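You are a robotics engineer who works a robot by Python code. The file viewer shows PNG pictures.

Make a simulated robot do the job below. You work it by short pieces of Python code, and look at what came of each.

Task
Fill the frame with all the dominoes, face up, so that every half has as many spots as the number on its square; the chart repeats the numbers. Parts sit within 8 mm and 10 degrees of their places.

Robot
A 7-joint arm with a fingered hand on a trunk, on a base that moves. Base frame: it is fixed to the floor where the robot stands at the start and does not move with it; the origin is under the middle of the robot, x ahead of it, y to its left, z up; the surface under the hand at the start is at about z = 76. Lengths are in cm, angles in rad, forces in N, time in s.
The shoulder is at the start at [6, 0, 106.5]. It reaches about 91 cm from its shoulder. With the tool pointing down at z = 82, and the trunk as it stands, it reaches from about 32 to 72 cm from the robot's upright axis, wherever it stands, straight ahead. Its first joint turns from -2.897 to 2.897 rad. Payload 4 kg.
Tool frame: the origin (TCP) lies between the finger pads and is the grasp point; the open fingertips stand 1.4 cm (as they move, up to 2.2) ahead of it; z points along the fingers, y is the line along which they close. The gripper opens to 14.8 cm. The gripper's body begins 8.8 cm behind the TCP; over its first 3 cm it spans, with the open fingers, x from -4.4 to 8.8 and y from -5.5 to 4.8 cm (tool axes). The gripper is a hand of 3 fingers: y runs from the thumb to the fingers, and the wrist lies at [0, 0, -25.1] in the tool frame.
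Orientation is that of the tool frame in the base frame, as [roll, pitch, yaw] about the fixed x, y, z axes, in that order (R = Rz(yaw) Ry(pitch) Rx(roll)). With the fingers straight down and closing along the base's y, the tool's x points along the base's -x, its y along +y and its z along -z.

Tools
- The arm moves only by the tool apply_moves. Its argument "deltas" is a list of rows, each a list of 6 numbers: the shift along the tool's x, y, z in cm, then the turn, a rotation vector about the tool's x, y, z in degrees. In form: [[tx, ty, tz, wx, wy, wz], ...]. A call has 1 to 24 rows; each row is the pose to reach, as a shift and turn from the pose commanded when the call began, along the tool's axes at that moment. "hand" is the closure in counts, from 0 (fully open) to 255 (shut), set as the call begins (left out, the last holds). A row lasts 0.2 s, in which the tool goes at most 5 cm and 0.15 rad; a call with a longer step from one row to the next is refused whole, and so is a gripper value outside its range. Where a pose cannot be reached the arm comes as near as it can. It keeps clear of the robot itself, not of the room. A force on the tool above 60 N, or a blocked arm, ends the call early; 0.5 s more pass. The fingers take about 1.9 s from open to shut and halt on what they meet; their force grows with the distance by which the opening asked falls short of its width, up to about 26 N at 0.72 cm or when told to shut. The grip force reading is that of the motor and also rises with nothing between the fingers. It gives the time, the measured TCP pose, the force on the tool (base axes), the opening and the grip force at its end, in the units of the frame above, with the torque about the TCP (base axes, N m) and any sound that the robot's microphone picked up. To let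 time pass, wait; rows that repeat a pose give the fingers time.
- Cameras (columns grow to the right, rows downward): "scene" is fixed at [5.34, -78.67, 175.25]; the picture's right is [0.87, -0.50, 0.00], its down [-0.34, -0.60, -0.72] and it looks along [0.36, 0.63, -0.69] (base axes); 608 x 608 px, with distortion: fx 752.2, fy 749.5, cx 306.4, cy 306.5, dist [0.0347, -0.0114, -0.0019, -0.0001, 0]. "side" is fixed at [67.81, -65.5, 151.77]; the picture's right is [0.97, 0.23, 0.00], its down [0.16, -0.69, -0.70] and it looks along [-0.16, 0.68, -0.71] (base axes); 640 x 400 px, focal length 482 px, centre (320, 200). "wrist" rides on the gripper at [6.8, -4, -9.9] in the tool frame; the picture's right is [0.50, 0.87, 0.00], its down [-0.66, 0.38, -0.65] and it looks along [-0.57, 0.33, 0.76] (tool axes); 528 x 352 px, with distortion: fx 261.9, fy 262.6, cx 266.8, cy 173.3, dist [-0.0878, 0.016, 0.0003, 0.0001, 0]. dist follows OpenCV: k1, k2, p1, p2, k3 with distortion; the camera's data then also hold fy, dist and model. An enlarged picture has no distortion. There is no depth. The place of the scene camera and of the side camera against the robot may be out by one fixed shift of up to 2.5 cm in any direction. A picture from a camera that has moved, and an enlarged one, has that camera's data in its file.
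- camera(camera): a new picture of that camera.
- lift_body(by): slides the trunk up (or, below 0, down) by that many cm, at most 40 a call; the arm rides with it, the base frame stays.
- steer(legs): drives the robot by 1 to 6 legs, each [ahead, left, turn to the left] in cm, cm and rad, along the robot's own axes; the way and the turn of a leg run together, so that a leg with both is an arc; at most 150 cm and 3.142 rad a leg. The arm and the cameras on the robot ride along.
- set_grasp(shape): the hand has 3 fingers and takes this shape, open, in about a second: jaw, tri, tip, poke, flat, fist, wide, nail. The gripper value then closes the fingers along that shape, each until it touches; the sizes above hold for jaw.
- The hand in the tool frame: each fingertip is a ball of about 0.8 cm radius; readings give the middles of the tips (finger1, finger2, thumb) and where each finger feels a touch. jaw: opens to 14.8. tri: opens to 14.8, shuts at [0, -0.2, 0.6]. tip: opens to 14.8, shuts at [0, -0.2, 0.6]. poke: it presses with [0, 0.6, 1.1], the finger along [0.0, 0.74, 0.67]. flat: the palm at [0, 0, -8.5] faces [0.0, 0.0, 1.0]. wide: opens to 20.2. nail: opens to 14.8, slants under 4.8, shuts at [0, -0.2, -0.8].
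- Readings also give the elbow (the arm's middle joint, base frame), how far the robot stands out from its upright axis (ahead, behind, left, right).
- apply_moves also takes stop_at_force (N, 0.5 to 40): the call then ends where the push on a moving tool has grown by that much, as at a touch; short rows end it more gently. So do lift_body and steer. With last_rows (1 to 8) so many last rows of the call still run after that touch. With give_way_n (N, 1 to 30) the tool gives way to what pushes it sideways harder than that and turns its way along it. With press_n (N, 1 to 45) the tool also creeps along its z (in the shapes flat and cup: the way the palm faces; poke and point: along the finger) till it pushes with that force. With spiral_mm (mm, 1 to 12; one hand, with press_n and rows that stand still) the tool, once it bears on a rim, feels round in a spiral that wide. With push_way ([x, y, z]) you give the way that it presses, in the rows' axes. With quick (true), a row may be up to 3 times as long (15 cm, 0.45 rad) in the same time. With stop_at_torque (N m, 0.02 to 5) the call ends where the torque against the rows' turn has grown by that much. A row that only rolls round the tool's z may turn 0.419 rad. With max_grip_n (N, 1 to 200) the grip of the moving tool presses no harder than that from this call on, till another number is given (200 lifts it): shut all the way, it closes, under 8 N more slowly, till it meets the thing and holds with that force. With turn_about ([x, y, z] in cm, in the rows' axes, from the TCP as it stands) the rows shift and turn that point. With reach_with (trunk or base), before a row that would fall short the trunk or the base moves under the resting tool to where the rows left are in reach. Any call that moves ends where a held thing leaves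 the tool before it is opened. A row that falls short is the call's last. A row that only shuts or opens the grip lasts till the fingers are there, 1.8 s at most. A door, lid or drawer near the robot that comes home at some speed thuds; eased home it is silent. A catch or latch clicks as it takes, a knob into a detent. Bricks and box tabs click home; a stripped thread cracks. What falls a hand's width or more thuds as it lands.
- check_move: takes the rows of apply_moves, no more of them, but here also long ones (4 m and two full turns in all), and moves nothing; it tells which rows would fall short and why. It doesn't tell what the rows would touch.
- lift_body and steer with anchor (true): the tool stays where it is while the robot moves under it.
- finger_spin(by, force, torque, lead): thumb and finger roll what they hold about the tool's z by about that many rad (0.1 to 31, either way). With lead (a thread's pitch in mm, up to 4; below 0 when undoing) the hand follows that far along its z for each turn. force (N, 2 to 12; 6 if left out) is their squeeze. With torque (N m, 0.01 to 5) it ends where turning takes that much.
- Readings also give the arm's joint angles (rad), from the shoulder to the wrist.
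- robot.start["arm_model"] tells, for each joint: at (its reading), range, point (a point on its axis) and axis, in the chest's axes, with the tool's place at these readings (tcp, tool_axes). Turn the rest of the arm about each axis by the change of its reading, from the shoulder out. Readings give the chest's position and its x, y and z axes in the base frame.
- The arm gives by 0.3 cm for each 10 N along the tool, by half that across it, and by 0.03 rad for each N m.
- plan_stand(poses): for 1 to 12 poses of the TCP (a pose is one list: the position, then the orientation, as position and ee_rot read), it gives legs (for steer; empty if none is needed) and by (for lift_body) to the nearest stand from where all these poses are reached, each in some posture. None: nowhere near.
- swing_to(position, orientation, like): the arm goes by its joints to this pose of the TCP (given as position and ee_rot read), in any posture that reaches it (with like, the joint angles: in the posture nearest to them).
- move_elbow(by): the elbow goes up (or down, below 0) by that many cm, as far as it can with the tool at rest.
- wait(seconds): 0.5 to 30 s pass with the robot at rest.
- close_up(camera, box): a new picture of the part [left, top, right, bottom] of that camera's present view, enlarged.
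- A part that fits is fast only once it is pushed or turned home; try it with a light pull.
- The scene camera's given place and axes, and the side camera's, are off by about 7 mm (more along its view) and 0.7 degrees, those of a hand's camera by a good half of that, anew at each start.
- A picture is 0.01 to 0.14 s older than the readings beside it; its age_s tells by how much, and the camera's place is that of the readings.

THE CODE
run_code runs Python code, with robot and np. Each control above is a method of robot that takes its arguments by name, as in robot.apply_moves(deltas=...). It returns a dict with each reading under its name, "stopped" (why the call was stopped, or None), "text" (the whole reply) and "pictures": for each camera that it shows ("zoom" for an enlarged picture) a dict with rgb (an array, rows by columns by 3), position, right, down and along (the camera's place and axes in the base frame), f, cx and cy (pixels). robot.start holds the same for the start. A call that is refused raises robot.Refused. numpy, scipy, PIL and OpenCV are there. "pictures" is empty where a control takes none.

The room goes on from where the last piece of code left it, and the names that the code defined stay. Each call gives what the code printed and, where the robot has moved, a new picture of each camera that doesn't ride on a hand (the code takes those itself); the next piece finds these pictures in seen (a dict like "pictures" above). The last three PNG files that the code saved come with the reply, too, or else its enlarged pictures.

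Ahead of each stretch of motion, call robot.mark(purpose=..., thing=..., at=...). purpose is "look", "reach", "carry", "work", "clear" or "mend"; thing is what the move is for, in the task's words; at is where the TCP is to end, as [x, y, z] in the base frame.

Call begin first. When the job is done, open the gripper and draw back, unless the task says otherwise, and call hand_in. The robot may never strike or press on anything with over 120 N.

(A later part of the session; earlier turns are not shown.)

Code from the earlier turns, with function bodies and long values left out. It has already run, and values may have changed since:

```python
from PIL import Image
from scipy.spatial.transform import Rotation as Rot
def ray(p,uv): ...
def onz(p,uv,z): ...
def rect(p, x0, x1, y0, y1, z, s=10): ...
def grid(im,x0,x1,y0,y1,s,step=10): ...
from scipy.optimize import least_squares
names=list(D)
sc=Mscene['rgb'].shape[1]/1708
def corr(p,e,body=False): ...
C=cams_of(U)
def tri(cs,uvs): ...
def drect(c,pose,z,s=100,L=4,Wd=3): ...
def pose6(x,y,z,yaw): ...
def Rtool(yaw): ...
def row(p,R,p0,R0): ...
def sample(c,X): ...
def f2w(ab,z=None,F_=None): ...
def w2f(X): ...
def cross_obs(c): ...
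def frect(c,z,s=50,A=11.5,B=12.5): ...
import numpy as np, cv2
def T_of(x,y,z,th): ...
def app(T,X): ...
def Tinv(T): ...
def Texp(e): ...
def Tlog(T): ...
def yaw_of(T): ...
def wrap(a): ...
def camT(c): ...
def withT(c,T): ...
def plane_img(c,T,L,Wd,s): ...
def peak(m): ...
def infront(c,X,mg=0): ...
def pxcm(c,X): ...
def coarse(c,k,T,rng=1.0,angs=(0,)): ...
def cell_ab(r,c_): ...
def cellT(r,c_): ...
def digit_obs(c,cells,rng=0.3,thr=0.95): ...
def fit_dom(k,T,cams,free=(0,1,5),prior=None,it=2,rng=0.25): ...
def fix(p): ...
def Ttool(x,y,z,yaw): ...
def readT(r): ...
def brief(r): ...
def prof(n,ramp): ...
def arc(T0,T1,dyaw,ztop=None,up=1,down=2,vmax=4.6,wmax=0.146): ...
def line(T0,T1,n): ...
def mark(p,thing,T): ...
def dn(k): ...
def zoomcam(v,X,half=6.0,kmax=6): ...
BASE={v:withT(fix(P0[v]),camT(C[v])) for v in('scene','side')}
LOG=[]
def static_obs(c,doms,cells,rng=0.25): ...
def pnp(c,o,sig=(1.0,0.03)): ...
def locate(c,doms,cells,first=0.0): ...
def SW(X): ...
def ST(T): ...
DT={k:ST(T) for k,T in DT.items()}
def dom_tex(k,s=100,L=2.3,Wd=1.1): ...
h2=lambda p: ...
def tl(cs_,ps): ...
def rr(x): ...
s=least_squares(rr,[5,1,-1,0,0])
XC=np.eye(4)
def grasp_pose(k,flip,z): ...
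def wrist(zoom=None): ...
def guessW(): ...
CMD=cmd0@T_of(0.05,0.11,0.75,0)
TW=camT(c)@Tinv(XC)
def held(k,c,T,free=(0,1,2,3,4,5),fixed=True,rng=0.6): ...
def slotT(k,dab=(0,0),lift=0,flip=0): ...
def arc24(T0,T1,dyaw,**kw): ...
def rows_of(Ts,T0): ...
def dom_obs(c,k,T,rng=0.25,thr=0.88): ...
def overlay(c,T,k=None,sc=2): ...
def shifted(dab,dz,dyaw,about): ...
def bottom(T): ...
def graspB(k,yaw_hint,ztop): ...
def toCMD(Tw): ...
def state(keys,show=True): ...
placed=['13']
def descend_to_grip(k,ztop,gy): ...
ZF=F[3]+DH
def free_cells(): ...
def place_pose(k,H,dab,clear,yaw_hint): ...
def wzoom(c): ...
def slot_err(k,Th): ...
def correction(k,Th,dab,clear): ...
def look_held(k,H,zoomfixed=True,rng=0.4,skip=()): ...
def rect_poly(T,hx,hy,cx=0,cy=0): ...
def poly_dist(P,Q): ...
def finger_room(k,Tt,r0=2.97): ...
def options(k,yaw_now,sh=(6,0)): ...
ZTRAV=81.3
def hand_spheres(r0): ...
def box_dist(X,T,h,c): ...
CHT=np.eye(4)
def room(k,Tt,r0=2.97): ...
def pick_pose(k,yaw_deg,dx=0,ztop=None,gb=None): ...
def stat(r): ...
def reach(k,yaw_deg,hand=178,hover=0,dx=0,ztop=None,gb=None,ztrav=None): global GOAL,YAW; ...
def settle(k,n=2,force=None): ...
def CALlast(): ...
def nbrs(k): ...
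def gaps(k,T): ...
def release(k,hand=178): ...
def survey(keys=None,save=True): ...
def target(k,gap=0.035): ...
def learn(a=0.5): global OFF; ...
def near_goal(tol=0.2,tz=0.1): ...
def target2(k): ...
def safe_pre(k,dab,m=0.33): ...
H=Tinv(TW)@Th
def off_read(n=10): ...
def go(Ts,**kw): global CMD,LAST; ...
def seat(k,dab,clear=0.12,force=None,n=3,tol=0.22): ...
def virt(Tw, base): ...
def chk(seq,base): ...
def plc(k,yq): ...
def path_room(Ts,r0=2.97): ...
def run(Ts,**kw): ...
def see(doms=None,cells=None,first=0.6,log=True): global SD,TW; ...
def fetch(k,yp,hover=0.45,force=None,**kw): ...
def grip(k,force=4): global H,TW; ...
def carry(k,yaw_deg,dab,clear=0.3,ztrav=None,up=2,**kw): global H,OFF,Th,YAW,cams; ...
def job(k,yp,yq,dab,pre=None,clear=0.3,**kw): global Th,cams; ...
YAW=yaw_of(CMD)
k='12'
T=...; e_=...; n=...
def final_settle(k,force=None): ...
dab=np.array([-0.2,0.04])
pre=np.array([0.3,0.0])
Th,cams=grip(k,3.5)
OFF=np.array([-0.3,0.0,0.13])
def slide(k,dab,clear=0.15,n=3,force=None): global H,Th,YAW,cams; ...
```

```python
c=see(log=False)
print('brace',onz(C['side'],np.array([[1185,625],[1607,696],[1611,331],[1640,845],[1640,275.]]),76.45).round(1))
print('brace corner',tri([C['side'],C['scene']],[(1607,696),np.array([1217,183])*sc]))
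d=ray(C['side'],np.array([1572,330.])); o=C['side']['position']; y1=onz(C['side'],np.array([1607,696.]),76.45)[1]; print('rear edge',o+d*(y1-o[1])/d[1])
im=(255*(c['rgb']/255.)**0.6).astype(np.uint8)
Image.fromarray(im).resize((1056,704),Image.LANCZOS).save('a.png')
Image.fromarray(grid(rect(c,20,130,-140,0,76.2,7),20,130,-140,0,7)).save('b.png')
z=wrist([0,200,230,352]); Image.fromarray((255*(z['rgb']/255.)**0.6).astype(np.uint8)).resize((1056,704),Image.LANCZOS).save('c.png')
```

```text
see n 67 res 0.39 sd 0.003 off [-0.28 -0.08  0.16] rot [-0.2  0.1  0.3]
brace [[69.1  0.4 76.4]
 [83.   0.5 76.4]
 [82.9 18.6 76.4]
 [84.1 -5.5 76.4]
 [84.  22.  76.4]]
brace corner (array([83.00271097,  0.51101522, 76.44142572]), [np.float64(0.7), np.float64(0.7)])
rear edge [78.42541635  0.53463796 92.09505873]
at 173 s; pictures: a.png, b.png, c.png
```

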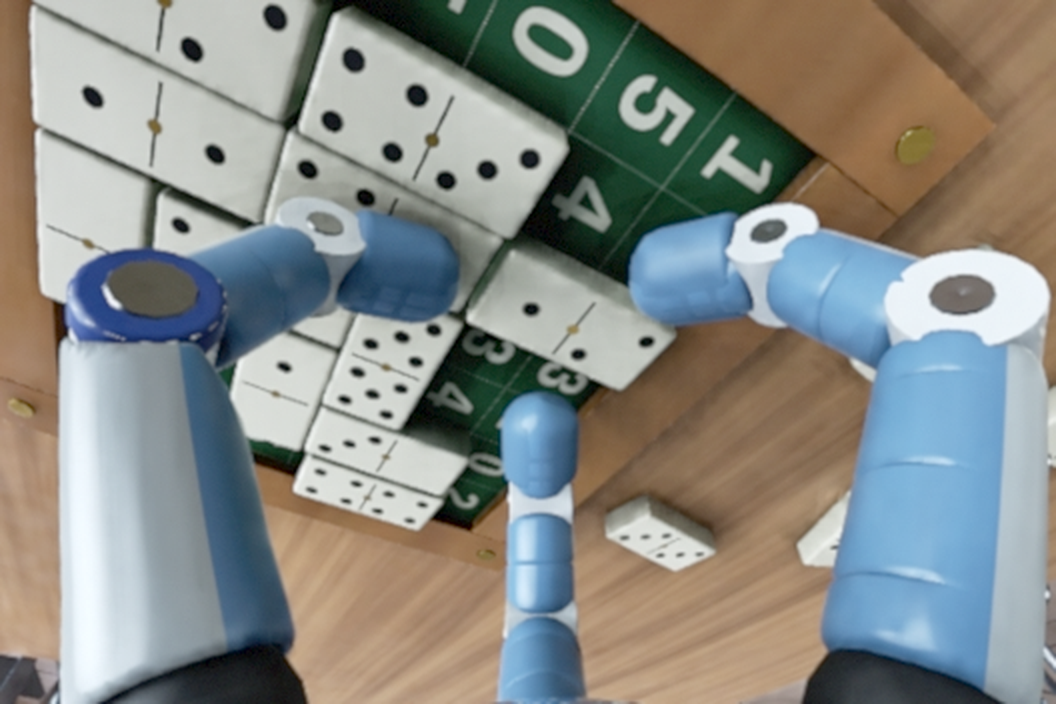

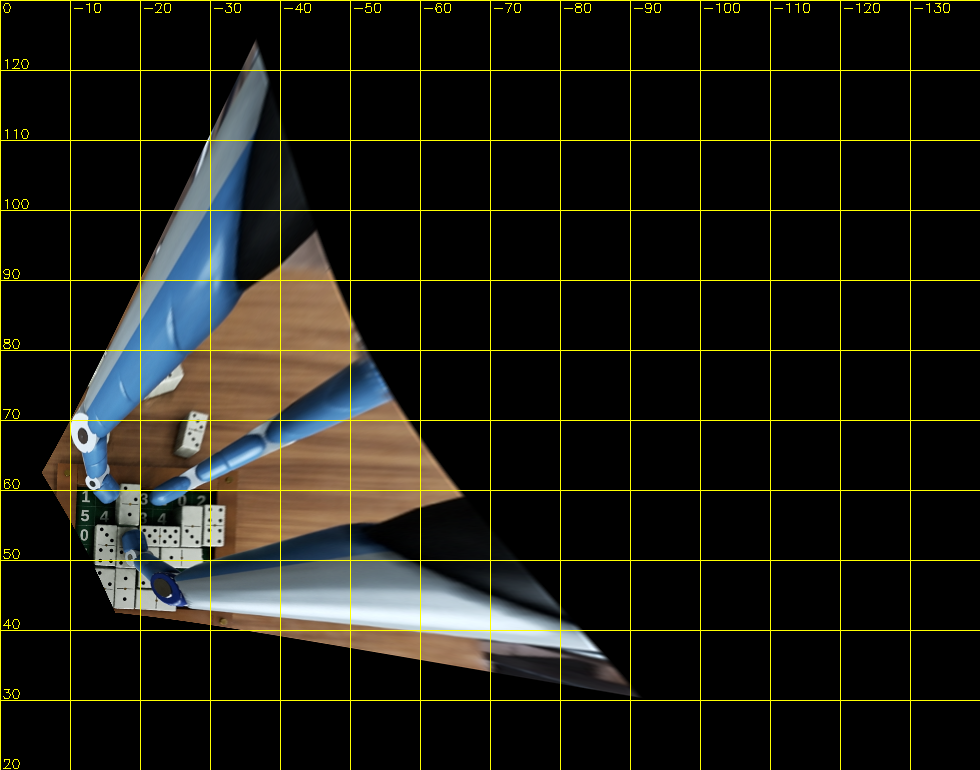

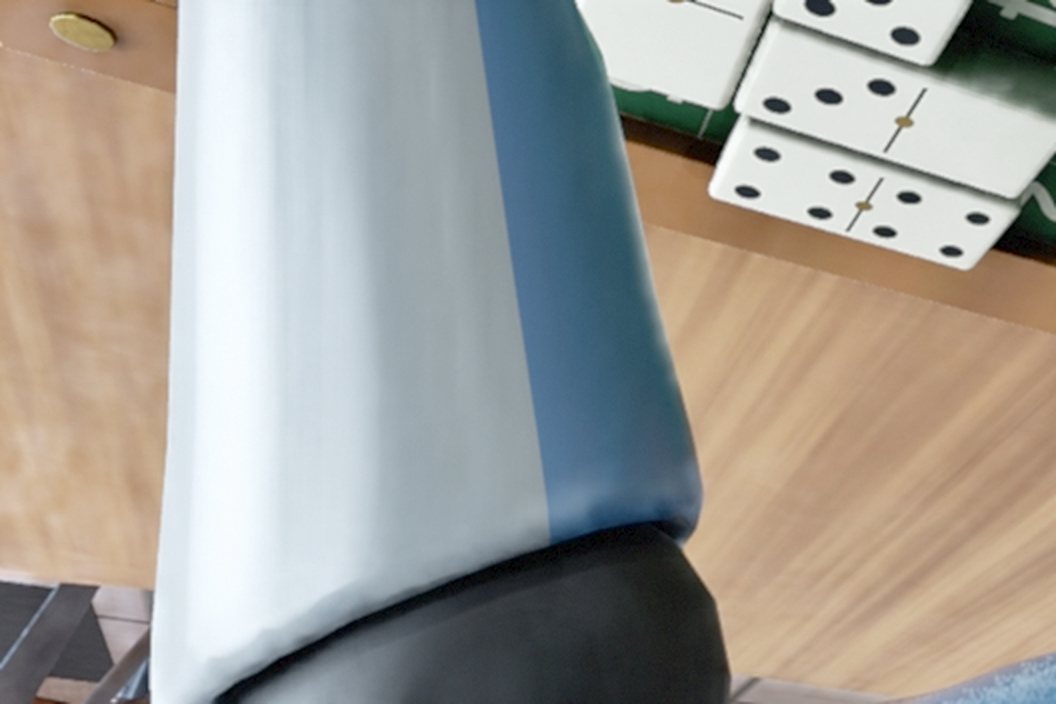

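```python
cS,cD=BASE['scene'],BASE['side']
Xb,e=tri([cS,cD],[(101,538.5),(189,269)]); print('deck button',Xb.round(1),e)
print('ring',onz(cS,np.array([[175,502],[214,545],[229,602],[160,505],[105,497],[70,505]],float),Xb[2]).round(1))
print('fender at z=12',onz(cS,np.array([[145,502],[105,497],[70,505]],float),12).round(1))
print('near-left leg foot',onz(cS,np.array([[218,492],[233,488.]]),0).round(1),'lamp foot',onz(cD,np.array([160,90.]),0).round(0),'shelf',onz(cD,np.array([[320,17],[425,29.]]),0).round(0))
print('corners',onz(cD,np.array([[284,118.5],[527,159],[534,399.]]),76.2).round(1))
Tg=Ttool(41,-6,104,np.radians(172.8))
Ts=arc24(CMD,Tg,np.radians(172.8)-YAW,ztop=104,up=1,down=0)
# rise evenly over the whole way
n=len(Ts); s=prof(n,2.0)
for T,q in zip(Ts,s): T[2,3]=CMD[2,3]+(104-CMD[2,3])*q
print(n,[T[:3,3].round(1).tolist() for T in Ts],path_room(Ts))
```

```text
deck button [ 6.9 12.9 25.9] [np.float64(0.9), np.float64(0.6)]
ring [[ 23.7  13.   25.9]
 [ 26.9  -0.4  25.9]
 [ 24.5 -13.   25.9]
 [ 20.6  14.   25.9]
 [ 10.9  21.8  25.9]
 [  3.6  23.6  25.9]]
fender at z=12 [[19.2 25.2 12. ]
 [11.4 31.2 12. ]
 [ 3.5 33.2 12. ]]
near-left leg foot [[37.7 26.2  0. ]
 [41.6 25.4  0. ]] lamp foot [-71. 139.   0.] shelf [[ -5. 249.   0.]
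 [ 67. 248.   0.]]
corners [[ 35.4  31.   76.2]
 [ 95.3  29.1  76.2]
 [ 92.7 -29.2  76.2]]
Traceback (most recent call last):
  File "code65", line 9, in <module>
    Ts=arc24(CMD,Tg,np.radians(172.8)-YAW,ztop=104,up=1,down=0)
  File "code24", line 17, in arc24
    if len(Ts)<=24: return Ts
       ~~~^^^^
TypeError: object of type 'NoneType' has no len()
at 173 s; pictures: none, as the robot has not moved
```

```python
n=13; g=prof(n,2.0); hz=prof(n,1.5); hh=np.r_[0,prof(n-1,2.5)]; p0=CMD[:3,3].copy(); y1=np.radians(172.8)
Ts=[]
for i in range(n):
    p=p0+(Tg[:3,3]-p0)*hh[i]; p[2]=p0[2]+(104-p0[2])*hz[i]; Ts.append(Ttool(*p,YAW+(y1-YAW)*g[i]))
mark('clear',dn('12'),Tg)
r=run(Ts); YAW=y1; stat(r)
survey()
robot.mark(purpose='reach',thing=dn('05'),at=[72,-30,112])
r=robot.lift_body(by=8); print(r['text'])
r=robot.steer(legs=[[-3,31,0],[0,59.7,-np.pi/2],[0,60,0]]); print(r['text'])
w=wrist(); Image.fromarray((255*(w['rgb']/255.)**0.7).astype(np.uint8)).resize((1056,704),Image.LANCZOS).save('a.png')
```

```text
t 176.2 F [0.2, -0.3, 0.4] w 4.28 g 0.2 touch None 
  survey 13(0.07,0.00,0.1) 22(-0.07,0.07,-0.2) 11(0.05,0.13,-0.1) 00(0.08,0.16,-1.0) 34(0.04,0.04,-0.4) 14(-0.12,0.11,-0.1) 35(0.16,-0.06,1.0) 55(0.12,0.07,0.7) 01(0.19,-0.09,0.8) 03(0.18,0.07,0.2) 44(0.39,-0.04,0.0) 12(-0.04,-0.04,-0.3)
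time_s: 177.7
position: [40.72, -6.14, 111.87]
ee_rot: [-3.141, 0.005, 3.024]
contact_force: [-0.2, -0.7, -0.6]
torque: [-0.01, 0.02, 0.0]
grip_width: 4.28
grasp_force: 0.0
shape: nail
fingertips: [[2.59, 1.53, -0.83], [-2.68, 1.47, -0.82], [-0.04, -2.96, -0.8]]
joint angles: [-0.072, 0.024, -0.251, 1.995, 0.007, 1.117, -1.634]
elbow: [10.5, -0.82, 147.67]
trunk travel left (down, up): [-57.9, 1.1]
robot x, y, heading: [-0.51, -0.13, -0.001]
stands out: [48.4, 28.5, 31.8, 26.1]
chest position: [0.08, 0.01, 114.21]
chest axes: [[1.0, 0.0, 0.0], [0.0, 1.0, -0.0001], [0.0, 0.0001, 1.0]]
time_s: 188.1
position: [88.77, 27.44, 112.01]
ee_rot: [3.141, 0.005, 1.445]
contact_force: [-0.9, 0.1, 0.4]
torque: [-0.04, -0.04, 0.0]
grip_width: 4.28
grasp_force: 0.1
shape: nail
fingertips: [[2.59, 1.53, -0.83], [-2.68, 1.47, -0.82], [-0.04, -2.96, -0.8]]
joint angles: [-0.072, 0.024, -0.251, 1.993, 0.007, 1.119, -1.634]
elbow: [94.43, 57.9, 147.62]
trunk travel left (down, up): [-57.7, 1.3]
robot x, y, heading: [95.63, 68.03, -1.578]
stands out: [48.4, 32.0, 31.7, 28.8]
chest position: [95.24, 68.26, 114.17]
chest axes: [[-0.0087, -1.0, 0.0], [1.0, -0.0087, 0.0006], [-0.0006, 0.0, 1.0]]
cut short: leg 2
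at 188 s; pictures: scene, side, a.png
```

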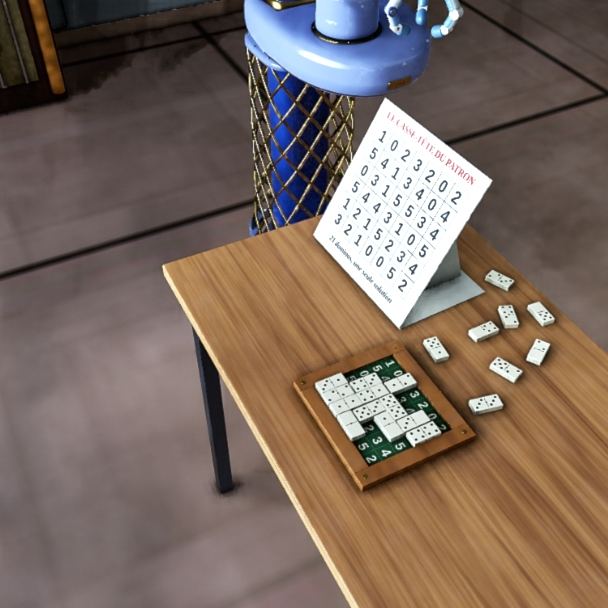

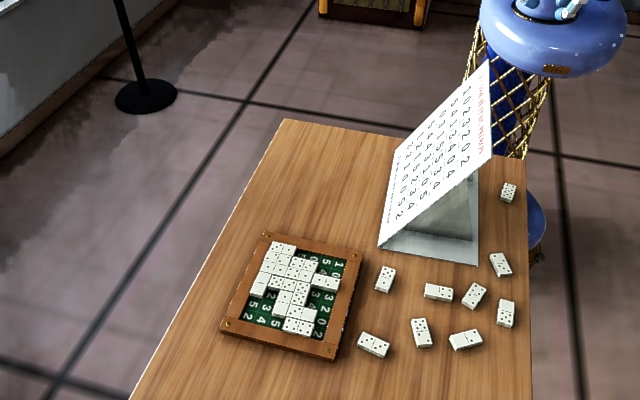

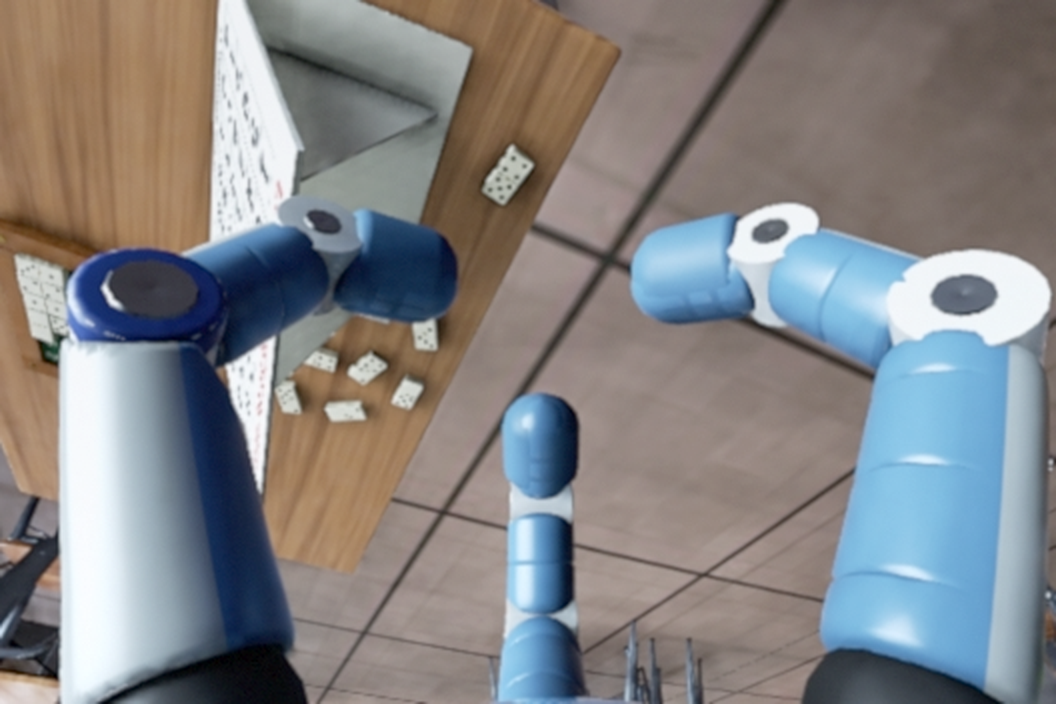

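```python
cw_=corr(w,np.r_[0,0,0,np.radians([0.1,-0.16,-0.32])],True)
print('far corners',onz(cw_,np.array([[621,48],[352,572.]])/2,76.2).round(1), '45 at',onz(cw_,np.array([508,174.])/2,77.3).round(1),DT['45'][:2,3])
robot.mark(purpose='reach',thing=dn('05'),at=[72,-30,112])
r=robot.steer(legs=[[0,60.3,-(np.pi-1.578)],[21,65.5,0]]); print(r['text']); LAST=r
w=wrist(); Image.fromarray((255*(w['rgb']/255.)**0.7).astype(np.uint8)).resize((1056,704),Image.LANCZOS).save('a.png')
```

```text
far corners [[ 95.2  29.4  76.2]
 [ 90.8 -69.5  76.2]] 45 at [90.6 16.6 77.3] [90.23136228 15.8941629 ]
time_s: 196.2
position: [75.1, -32.41, 112.02]
ee_rot: [3.141, 0.005, -0.084]
contact_force: [-0.8, 0.4, 0.1]
torque: [0.01, 0.0, 0.03]
grip_width: 4.28
grasp_force: 0.1
shape: nail
fingertips: [[2.59, 1.53, -0.83], [-2.68, 1.47, -0.82], [-0.04, -2.96, -0.8]]
joint angles: [-0.072, 0.024, -0.251, 1.993, 0.007, 1.119, -1.634]
elbow: [105.42, -36.83, 147.57]
trunk travel left (down, up): [-57.7, 1.3]
robot x, y, heading: [116.16, -37.09, -3.101]
stands out: [48.5, 32.6, 31.8, 30.1]
chest position: [116.11, -37.1, 114.18]
chest axes: [[-0.9993, -0.0363, -0.0001], [0.0363, -0.9993, -0.0002], [-0.0001, -0.0002, 1.0]]
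cut short: leg 1
at 196 s; pictures: scene, side, a.png
```

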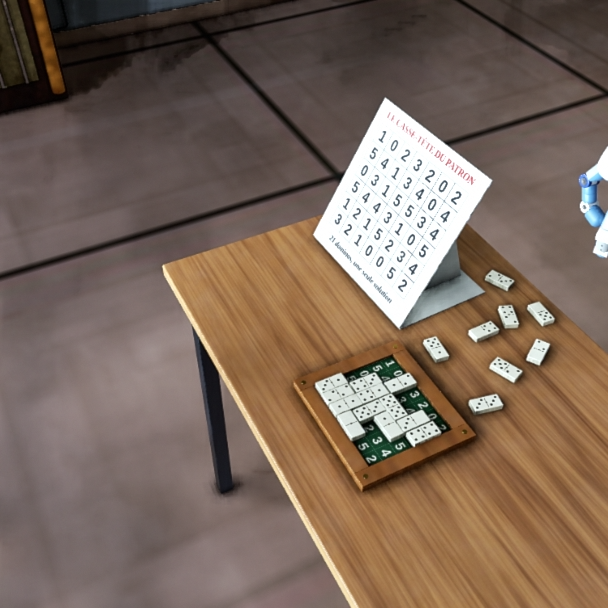

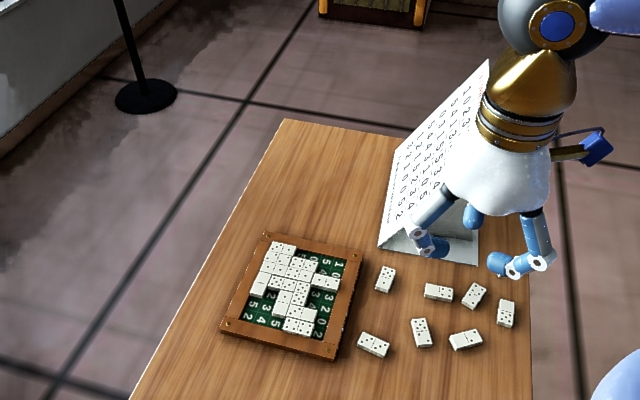

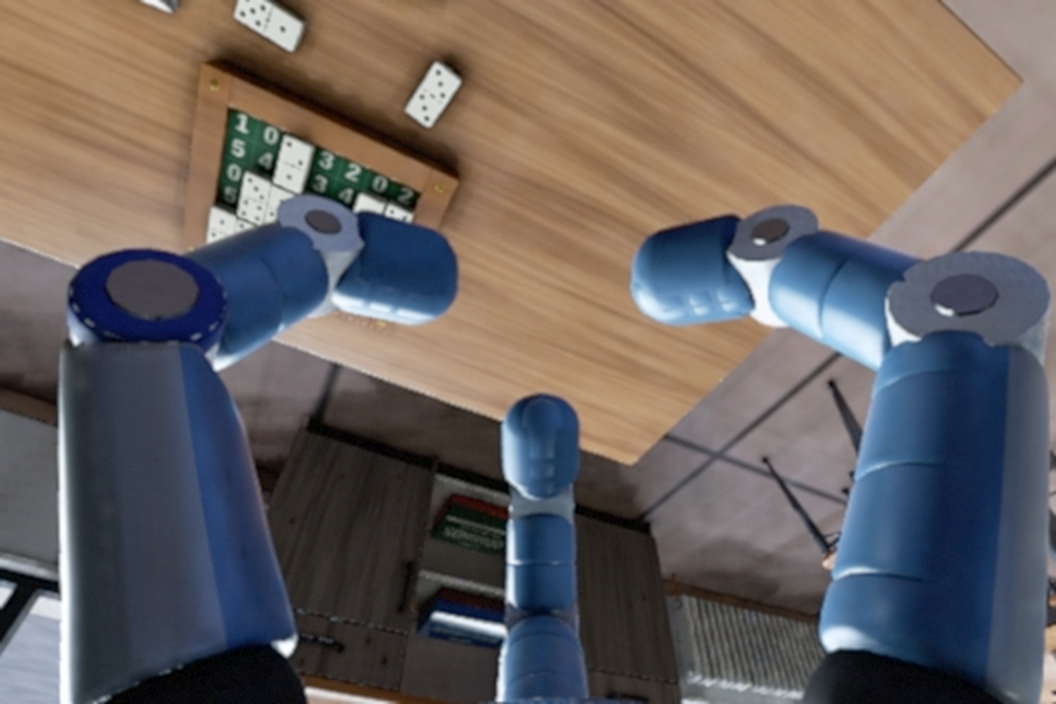

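```python
robot.mark(purpose='reach',thing=dn('05'),at=[72,-31,112])
r=robot.steer(legs=[[3.2,-1.2,0]]); LAST=r; print(brief(r),r['robot x, y, heading'],r['chest position'],r['text'].split('\n')[-1])
CMD=Ttool(*r['position'],readT(r)[:3,:3] is None or yaw_of(readT(r))); YAW=yaw_of(CMD)%(2*np.pi); OFF=np.array([-0.27,0.03,0.1])
def wide_fix():
    base=robot.camera(camera='wrist')['pictures']['wrist']; w=fix(base)
    T0=readT(LAST); T0[:3,3]+=OFF
    z=withT(wrist([40,0,270,153]),T0@XC)
    c,n,e,cov=locate(z,names,free_cells(),2.0); return c,n,e,cov
c,n,e_,cov=wide_fix(); TW=camT(c)@Tinv(XC); print(n,e_,np.sqrt(np.diag(cov)).round(4))
print('vs reading',(TW[:3,3]-readT(r)[:3,3]).round(2),np.degrees(Rot.from_matrix(TW[:3,:3]@readT(r)[:3,:3].T).as_rotvec()).round(2),'vs CMD rot',np.degrees(Rot.from_matrix(TW[:3,:3]@CMD[:3,:3].T).as_rotvec()).round(2))
cams=survey()
rest=[q for q in names if q not in placed]
for q in rest:
    T,n,e_=fit_dom(q,DT[q],[zoomcam('side',DT[q][:3,3],3)]); print(q,n,(T[:2,3]-DT[q][:2,3]).round(3),end='; ')
```

```text
{'stopped': None, 'time_s': 197.3, 'position': [71.73, -31.24, 112.05], 'ee_rot': [3.141, 0.005, -0.084], 'contact_force': [0.3, -0.4, 0.3], 'grip_width': 4.28, 'grasp_force': 0.1} [112.77, -36.15, -3.101] [112.79, -35.97, 114.24] chest axes: [[-0.9993, -0.0362, -0.0003], [0.0362, -0.9993, 0.0001], [-0.0003, 0.0001, 1.0]]
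58 0.29080367889558073 [0.0283 0.0486 0.0215 0.001  0.0006 0.0004]
vs reading [-0.21  0.05  0.06] [-0.05  0.09  0.11] vs CMD rot [-0.06  0.38  0.11]
  survey 13(0.07,0.00,0.1) 22(-0.07,0.07,-0.2) 11(0.05,0.13,-0.1) 00(0.08,0.16,-1.0) 34(0.04,0.04,-0.4) 14(-0.12,0.11,-0.1) 35(0.16,-0.06,1.0) 55(0.12,0.07,0.7) 01(0.19,-0.09,0.8) 03(0.18,0.07,0.2) 44(0.39,-0.04,0.0) 12(-0.04,-0.04,-0.3)
45 [12] [-0.001 -0.003]; 23 [7] [-0.001 -0.006]; 15 [9] [-0.001 -0.003]; 04 [7] [-0.001 -0.005]; 24 [9] [-0.002  0.002]; 05 [8] [-0.002  0.001]; 25 [10] [-0.001 -0.003]; 02 [5] [-0.003 -0.003]; 33 [9] [-0.003  0.003];
at 197 s; pictures: scene, side, 628_zoom.png, 629_zoom.png, 630_zoom.png
```

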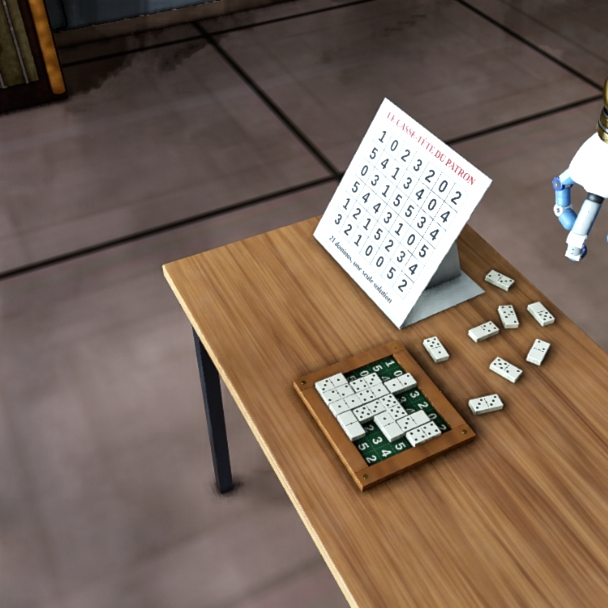

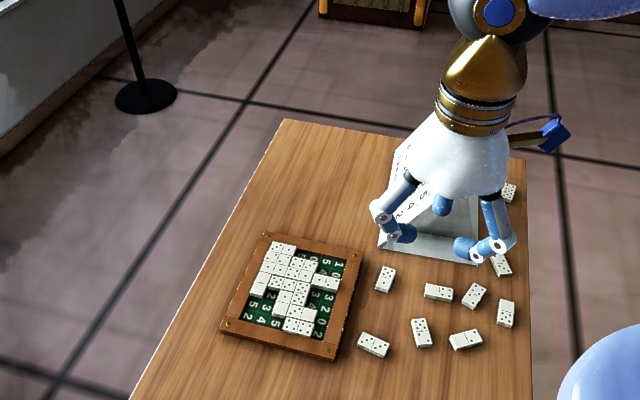

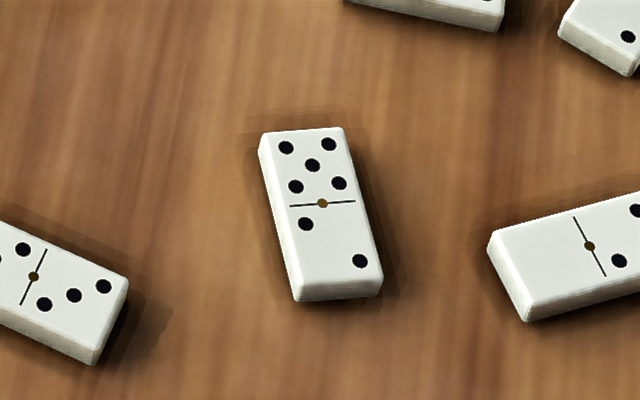

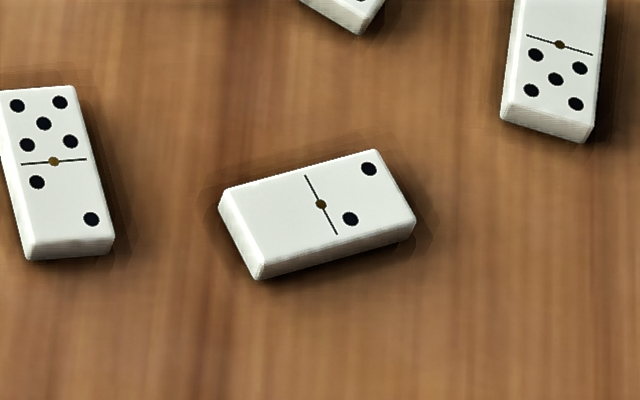

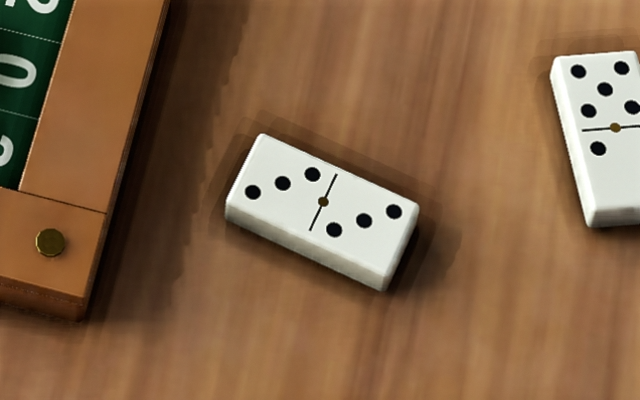

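```python
import ast
def true_cmd():
    rng=np.random.default_rng(0); A=[];B=[]; ft=np.array(LAST['fingertips'])
    for i in range(14):
        T=CMD.copy(); T[:3,3]=np.array([rng.uniform(55,78),rng.uniform(-58,-14),rng.uniform(80,112)])
        rw=rows_of([T],CMD); t=robot.check_move(deltas=rw)['text']
        if not t.startswith('every'): continue
        B.append(np.array(ast.literal_eval(t.split('(base frame): ')[1].split('\n')[0])).mean(0)); A.append(app(Tinv(CMD)@T,ft.mean(0)))
    A,B=np.array(A),np.array(B); s=least_squares(lambda x:(app(CMD@Texp(x),A)-B).ravel(),np.zeros(6))
    print(len(A),s.x[:3].round(3),np.degrees(s.x[3:]).round(2),s.fun.std().round(3)); return CMD@Texp(s.x)
Tc=true_cmd()
def obst(X,rad):
    d=[box_dist(X,CHT,[15.3,15.3,0.4],[0,14.5,0.4]),box_dist(X,T_of(74.5,9.5,76.5,0),[9.7,15.2,0.2],[0,0,-0.2])]
    for y in(0.7,18.8):
        Tb=np.eye(4); Tb[:3,:3]=Rot.from_rotvec([0,np.radians(-16.3),0]).as_matrix(); Tb[:3,3]=83.1,y,76.4
        d.append(box_dist(X,Tb,[3,0.4,11],[-3,0,11]))
    return float((np.min(d,0)-rad).min())
def path_room(Ts,r0=2.97,off=None):
    S=hand_spheres(r0); S=np.vstack([S,[[0,0,-16,4.2],[0,0,-20,4.2],[0,0,-25.1,4.8]]])
    return min(obst(app(T,S[:,:3])+(OFF if off is None else off),S[:,3]) for T in Ts)
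PLAN=[('05',352.8,267.6),('04',268.7,87.6),('15',170.9,267.6),('33',256,267.6),('24',154.4,267.6),('02',299.2,177.6),('23',200.1,177.6),('45',166.5,267.6),('25',198.4,177.6)]
prev=None
for k_,yp,yq in PLAN:
    Tp,y_=pick_pose(k_,yp); Tq,yq_=plc(k_,yq)
    a=None if prev is None else round(path_room(arc24(prev[0],Tp,y_-prev[1],ztop=81.4,up=1,down=1),off=0),1)
    b=round(path_room(arc24(Tp,Tq,yq_-y_,ztop=81.4,up=2,down=2,vmax=3.6) or [Tp],off=0),1)
    print(k_,'chart: reach',a,'pick',round(path_room([Tp],off=0),1),'carry',b,room(k_,Tp)[:2],chk([(Tp,y_),(Tq,yq_)],np.zeros(3))[:200]); prev=(Tq,yq_)
```

```text
14 [ 0.075 -0.028  0.051] [-0.03 -0.38 -0.02] 0.015
05 chart: reach None pick 6.0 carry 1.6 [(0.58, 'own'), (1.12, '24')] every row is in reach
04 chart: reach 0.4 pick 2.7 carry 1.9 [(0.04, '24'), (0.58, 'own')] every row is in reach
15 chart: reach 2.6 pick 2.6 carry 1.2 [(0.58, 'own'), (0.61, 'frame')] every row is in reach
33 chart: reach 6.3 pick 13.1 carry 12.6 [(0.58, 'own'), (2.2, 'frame')] every row is in reach
24 chart: reach 2.8 pick 2.8 carry 2.8 [(0.47, '05'), (0.58, 'own')] every row is in reach
02 chart: reach 9.9 pick 10.7 carry 9.8 [(0.58, 'own'), (1.52, '05')] every row is in reach
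23 chart: reach -0.2 pick 1.0 carry -1.4 [(0.58, 'own'), (2.46, '05')] every row is in reach
45 chart: reach -5.7 pick 2.4 carry -5.8 [(0.58, 'own'), (6.55, 'chart')] every row is in reach
25 chart: reach 10.6 pick 11.3 carry 11.2 [(0.58, 'own'), (2.04, '02')] every row is in reach
at 197 s; pictures: scene, side
```

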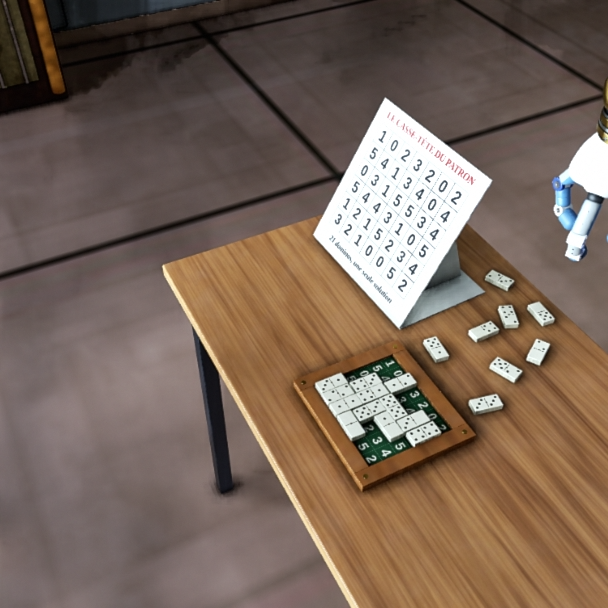

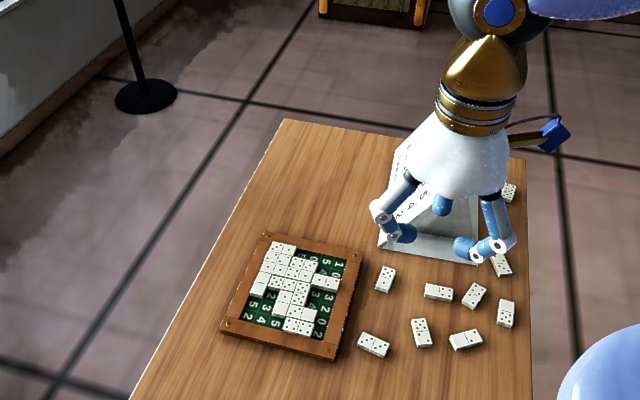

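```python
CMD=Tc; YAW=yaw_of(CMD)%(2*np.pi); OFF=np.array([-0.27,0.03,0.10]); VIA=None
def bez(p0,p1,via,h):
    if via is None: return p0[None]+(p1-p0)[None]*np.asarray(h)[:,None]
    t=np.linspace(0,1,200)[:,None]; v=np.array(via,float).reshape(-1,2)
    P=(1-t)**2*p0+2*t*(1-t)*v[0]+t**2*p1 if len(v)==1 else (1-t)**3*p0+3*t*(1-t)**2*v[0]+3*t*t*(1-t)*v[1]+t**3*p1
    s=np.r_[0,np.cumsum(np.linalg.norm(np.diff(P,axis=0),axis=1))]; s/=s[-1]
    return np.stack([np.interp(h,s,P[:,0]),np.interp(h,s,P[:,1])],1)
def arc(T0,T1,dyaw,ztop=None,up=1,down=2,vmax=4.6,wmax=0.146):
    p0,p1=T0[:3,3],T1[:3,3]
    if ztop is None: ztop=max(p0[2],p1[2])
    R0_=T0[:3,:3]; Rres=Rot.from_matrix(T1[:3,:3]@(Rot.from_rotvec([0,0,dyaw]).as_matrix()@R0_).T).as_rotvec()
    for n in range(2,60):
        h=np.r_[np.zeros(up),prof(n,2.5),np.ones(down)]; g=np.r_[np.zeros(up),prof(n,1.3),np.ones(down)]; N=len(h)
        nu=min(up+3,N//2) if ztop>p0[2]+1e-6 else 0; nd=(min(down+3,N-nu) if nu else N) if ztop>p1[2]+1e-6 else 0
        if not nu and ztop-p1[2]<6: nd=min(nd,down+3)
        z=np.full(N,float(ztop))
        if nu: z[:nu]=p0[2]+(ztop-p0[2])*np.sin(np.arange(1,nu+1)/nu*np.pi/2)**1.3
        if nd: z[N-nd:]=ztop+(p1[2]-ztop)*(0.5-0.5*np.cos(np.arange(1,nd+1)/nd*np.pi))
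        xy=bez(p0[:2],p1[:2],VIA,h); Ts=[]
        for i in range(N):
            T=np.eye(4); T[:3,:3]=Rot.from_rotvec(Rres*g[i]).as_matrix()@Rot.from_rotvec([0,0,dyaw*g[i]]).as_matrix()@R0_
            T[:3,3]=*xy[i],z[i]; Ts.append(T)
        st=np.array([Tlog(Tinv(a)@b) for a,b in zip([T0]+Ts[:-1],Ts)])
        if np.linalg.norm(st[:,:3],axis=1).max()<vmax and np.linalg.norm(st[:,3:],axis=1).max()<wmax: return Ts
def arc24(T0,T1,dyaw,vmax=4.6,**kw):
    for w_,v_ in((0.146,vmax),(0.146,4.2),(0.146,4.8),(0.16,4.8),(0.175,4.8),(0.19,4.8),(0.21,4.8),(0.24,4.9)):
        Ts=arc(T0,T1,dyaw,wmax=w_,vmax=max(v_,vmax),**kw)
        if Ts is not None and len(Ts)<=24: return Ts
def go(Ts,**kw):
    global CMD,LAST,OFF
    r=robot.apply_moves(deltas=rows_of(Ts,CMD),**kw); LAST=r
    if r['stopped']: print('STOPPED',r['stopped'],r['position'],r.get('touch')); CMD=readT(r)
    else: CMD=Ts[-1].copy()
    LOG.append((CMD.copy(),{k:v for k,v in r.items() if k!='pictures'},kw))
    return r
MINROOM=1.5
k='05'; VIA=(80,-17)
GOAL,y=pick_pose(k,352.8); Tg=toCMD(GOAL); Tg[2,3]+=0.6
Ts=arc24(CMD,Tg,y-YAW,ztop=CMD[2,3],up=0,down=2); print(len(Ts),path_room(Ts),[T[:3,3].round(1).tolist() for T in Ts])
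mark('reach',dn(k),toCMD(GOAL)); r=run(Ts,hand=178); YAW=y; stat(r); VIA=None
c=see(); print((Tinv(TW)@GOAL)[:3,3].round(2),r['joint angles'],r['elbow'])
Image.fromarray(c['rgb']).resize((1056,704),Image.LANCZOS).save('a.png')
```

```text
14 5.974319600095884 [[72.2, -30.6, 111.6], [73.0, -29.2, 110.3], [74.4, -27.1, 108.2], [75.8, -25.0, 105.5], [77.3, -23.1, 102.3], [79.0, -21.2, 98.6], [80.7, -19.4, 94.8], [82.6, -17.8, 91.0], [84.7, -16.4, 87.3], [86.8, -15.2, 84.1], [88.4, -14.6, 81.4], [89.1, -14.4, 79.3], [89.1, -14.4, 78.0], [89.1, -14.4, 77.6]]
  t 200.6 F [0.7, 0.6, -0.3] w 4.28 g 0.1 touch None 
  see n 37 res 0.42 sd 0.004 off [-0.13 -0.07  0.2 ] rot [-0.1 -0.2  0.2]
[-0.16 -0.08  0.7 ] [0.953, 0.791, 0.03, 2.417, 0.358, -0.066, -2.698] [90.76, -15.3, 135.07]
at 201 s; pictures: scene, side, a.png
```

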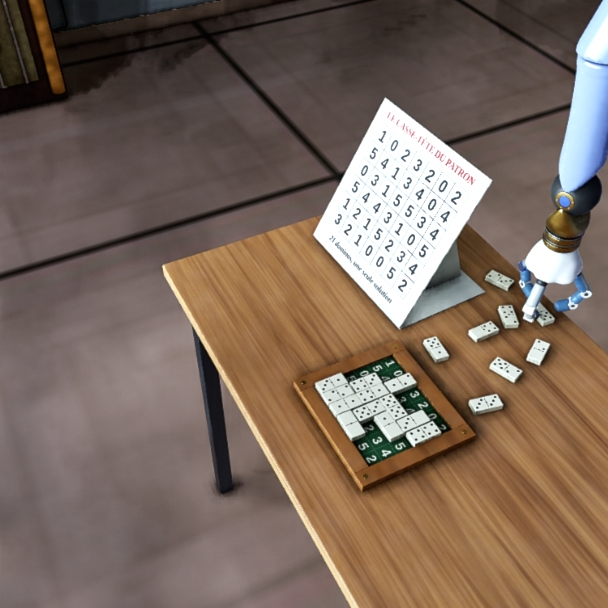

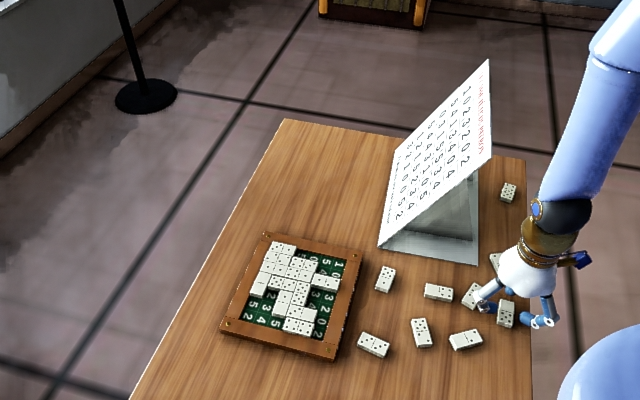

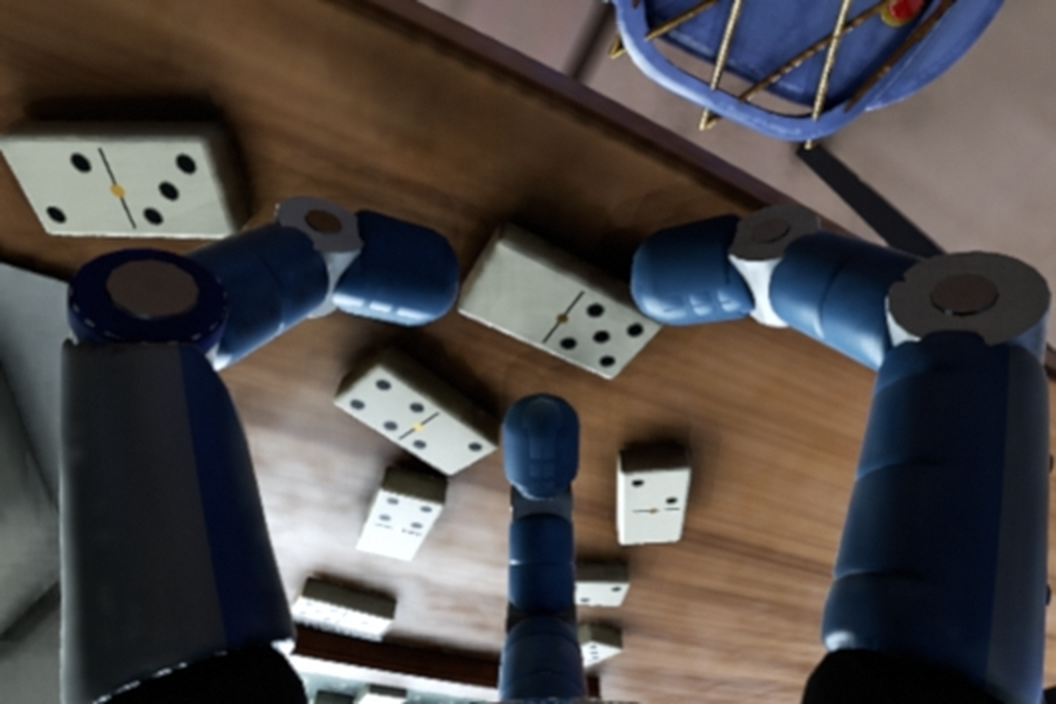

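```python
ZTOP=-0.21
def put(k,yq,dab,pre,clear=0.3,via=None,force=3.5):
    global Th,cams,VIA
    dab=np.array(dab,float); pre=np.array(pre,float)
    print('  aim',dab,gaps(k,slotT(k,dab)),'pre',gaps(k,slotT(k,pre)))
    Th,cams=grip(k,force)
    VIA=via
    try: carry(k,yq,pre,clear)
    finally: VIA=None
def carry(k,yaw_deg,dab,clear=0.3,ztrav=None,up=2,**kw):
    global YAW,H,Th,cams,OFF,VIA,CMD
    y0=np.radians(yaw_deg); Tp=place_pose(k,H,dab,clear,y0); y=y0+wrap(yaw_of(Tp)-y0); assert abs(y-y0)<0.3
    zt=ZTRAV if ztrav is None else ztrav
    Tg=toCMD(Tp); Ts=arc24(CMD,Tg,y-YAW,ztop=zt,up=up,down=2 if clear<0.7 else 1,vmax=3.6)
    for tries in range(3):
        mark('carry',dn(k),Tg); r=run(Ts,**kw)
        if r['stopped'] and 'left the tool' in r['stopped'] and r.get('touch') and r['touch'][0] and r['touch'][1] and r['grip_width']>2.42:
            i=int(np.argmin([np.linalg.norm(T[:3,3]-CMD[:3,3])+10*abs(wrap(yaw_of(T)-yaw_of(CMD))) for T in Ts]))
            Ts=Ts[min(i,len(Ts)-1):]; OFF=off_read(6); print('  (still between the fingers; going on)'); continue
        break
    YAW=y; stat(r); print('  joints',r['joint angles'],r['fingertips'])
    Th,c,cams=look_held(k,H); H=Tinv(TW)@Th; print('  gaps',gaps(k,Th))
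final_settle(k)
OFF=np.array([-0.22,0.0,0.13])
dab=np.array([-0.02,-0.07])
put(k,267.6,dab,(0.3,0.33),0.45,via=(70,-20))
Image.fromarray(overlay(cams[0],Th)).save('a.png')
```

```text
t 201.2 F [0.4, 0.3, 0.4] w 4.28 g 0.1 touch None 
  see n 36 res 0.37 sd 0.004 off [-0.26 -0.01  0.18] rot [-0.1 -0.2  0.2]
  err to grip pose [ 0.14  0.04 -0.02]
  aim [-0.02 -0.07] {'rimL': 0.111, '13': 0.074, '22': 0.21, '34': -0.048} pre {'rimL': -0.289, '13': 0.394, '22': 0.53, '34': 0.354}
  t 202.8 F [0.5, 0.0, 0.7] w 2.63 g 3.7 touch [[1.16, 1.07, -0.06], [-1.19, 1.11, -0.08], [-0.43, -1.72, -0.17]] 
  see n 27 res 0.44 sd 0.004 off [-0.25 -0.02  0.2 ] rot [-0.1 -0.2  0.2]
held 05 [4, 6, 5] 1.03 W [ 88.579 -14.978  77.419] yaw -97.7 tilt [0.21 0.06] | in tool [-0.031  0.698 -0.318] 90.65
  t 206.5 F [0.5, -0.9, 0.2] w 2.68 g 3.9 touch [[1.21, 1.09, -0.1], [-1.18, 1.08, -0.11], [0.55, -1.73, -0.19]] 
  joints [0.147, 1.288, -0.628, 1.129, 0.763, 0.948, -0.792] [[1.78, 0.87, -0.85], [-1.86, 0.94, -0.74], [0.02, -2.17, -0.95]]
  see n 36 res 0.32 sd 0.005 off [-0.39 -0.03  0.04] rot [ 0.3 -0.1  0.2]
held 05 [5, 4, 5] 1.66 W [ 52.414 -11.466  79.264] yaw 178.16 tilt [-0.8   0.17] | in tool [-0.037  0.705 -0.311] 90.26
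  slot d [0.137 0.295] ang 0.58 bottom z [0.718 0.712 0.78  0.786] tips clear 0.359
  gaps {'rimL': -0.278, '13': 0.225, '22': 0.382, '34': 0.293}
at 207 s; pictures: scene, side, a.png
```

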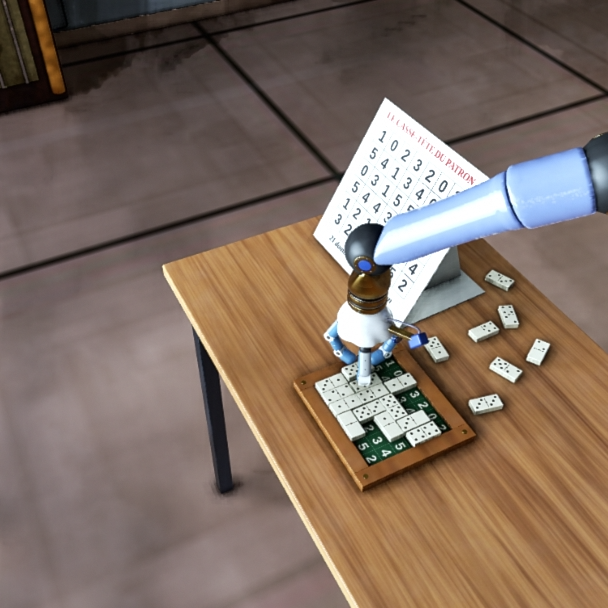

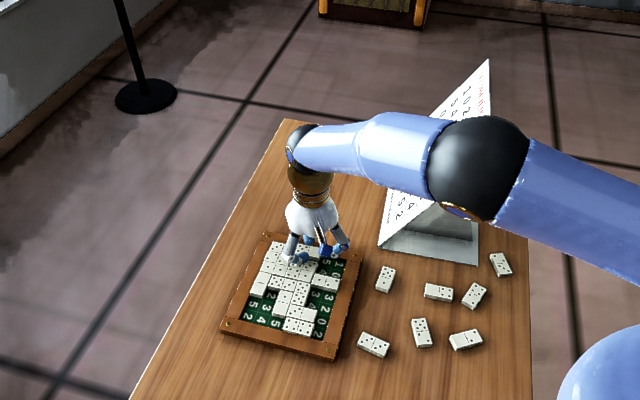

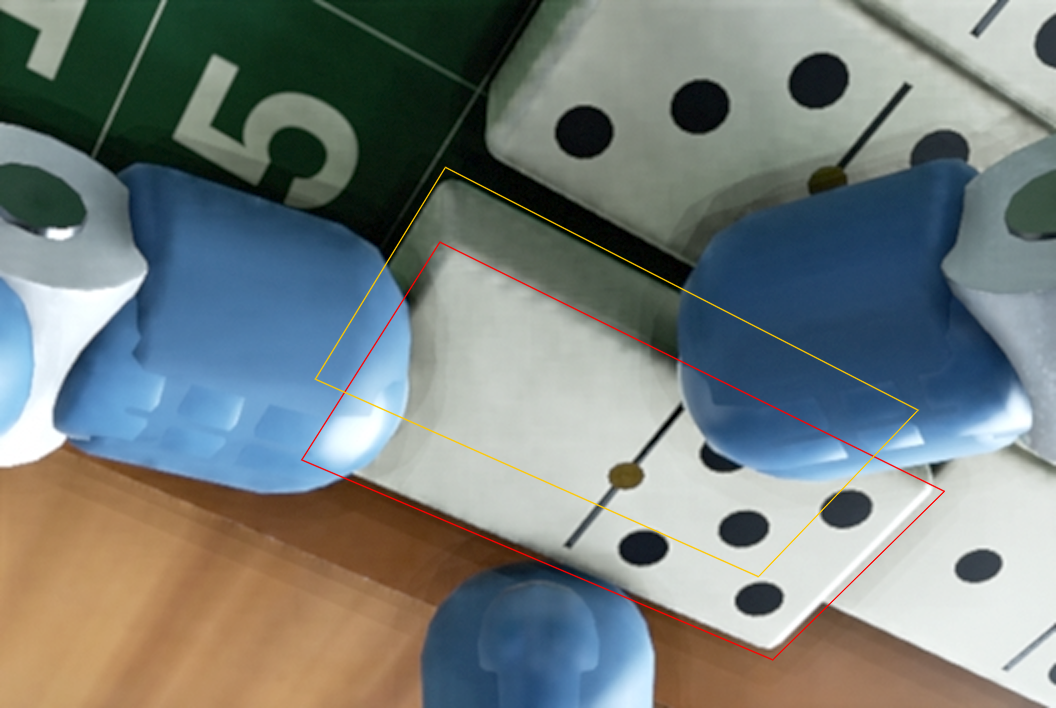

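```python
import inspect
seat(k,dab)
```

```text
t 207.6 F [-0.2, 0.4, -0.7] w 2.59 g 3.6 touch [[1.28, 1.1, 0.08], [-1.25, 1.1, 0.04], [0.02, -1.71, -0.12]] 
  see n 26 res 0.41 sd 0.009 off [-0.33  0.    0.07] rot [ 0.3 -0.1  0.3]
held 05 [6, 4, 5] 1.81 W [ 52.309 -11.792  79.046] yaw 177.97 tilt [-0.05 -0.34] | in tool [-0.04   0.699 -0.298] 90.02
  slot d [ 0.03  -0.026] ang 0.39 bottom z [0.523 0.537 0.54  0.526] tips clear 0.155
  gaps {'rimL': 0.051, '13': 0.119, '22': 0.269, '34': -0.02}
  t 208.8 F [-0.1, -0.1, -0.3] w 4.65 g 0.0 touch None 
  see n 24 res 0.55 sd 0.008 off [-0.33  0.    0.09] rot [ 0.2 -0.1  0.3]
  released 05 [8, 5, 8] 0.64 bottom z [-0.005 -0.003 -0.003 -0.005]
  d [ 0.062 -0.041] ang 0.88 {'rimL': 0.045, '13': 0.141, '22': 0.31, '34': -0.056}
at 209 s; pictures: scene, side, a.png
```

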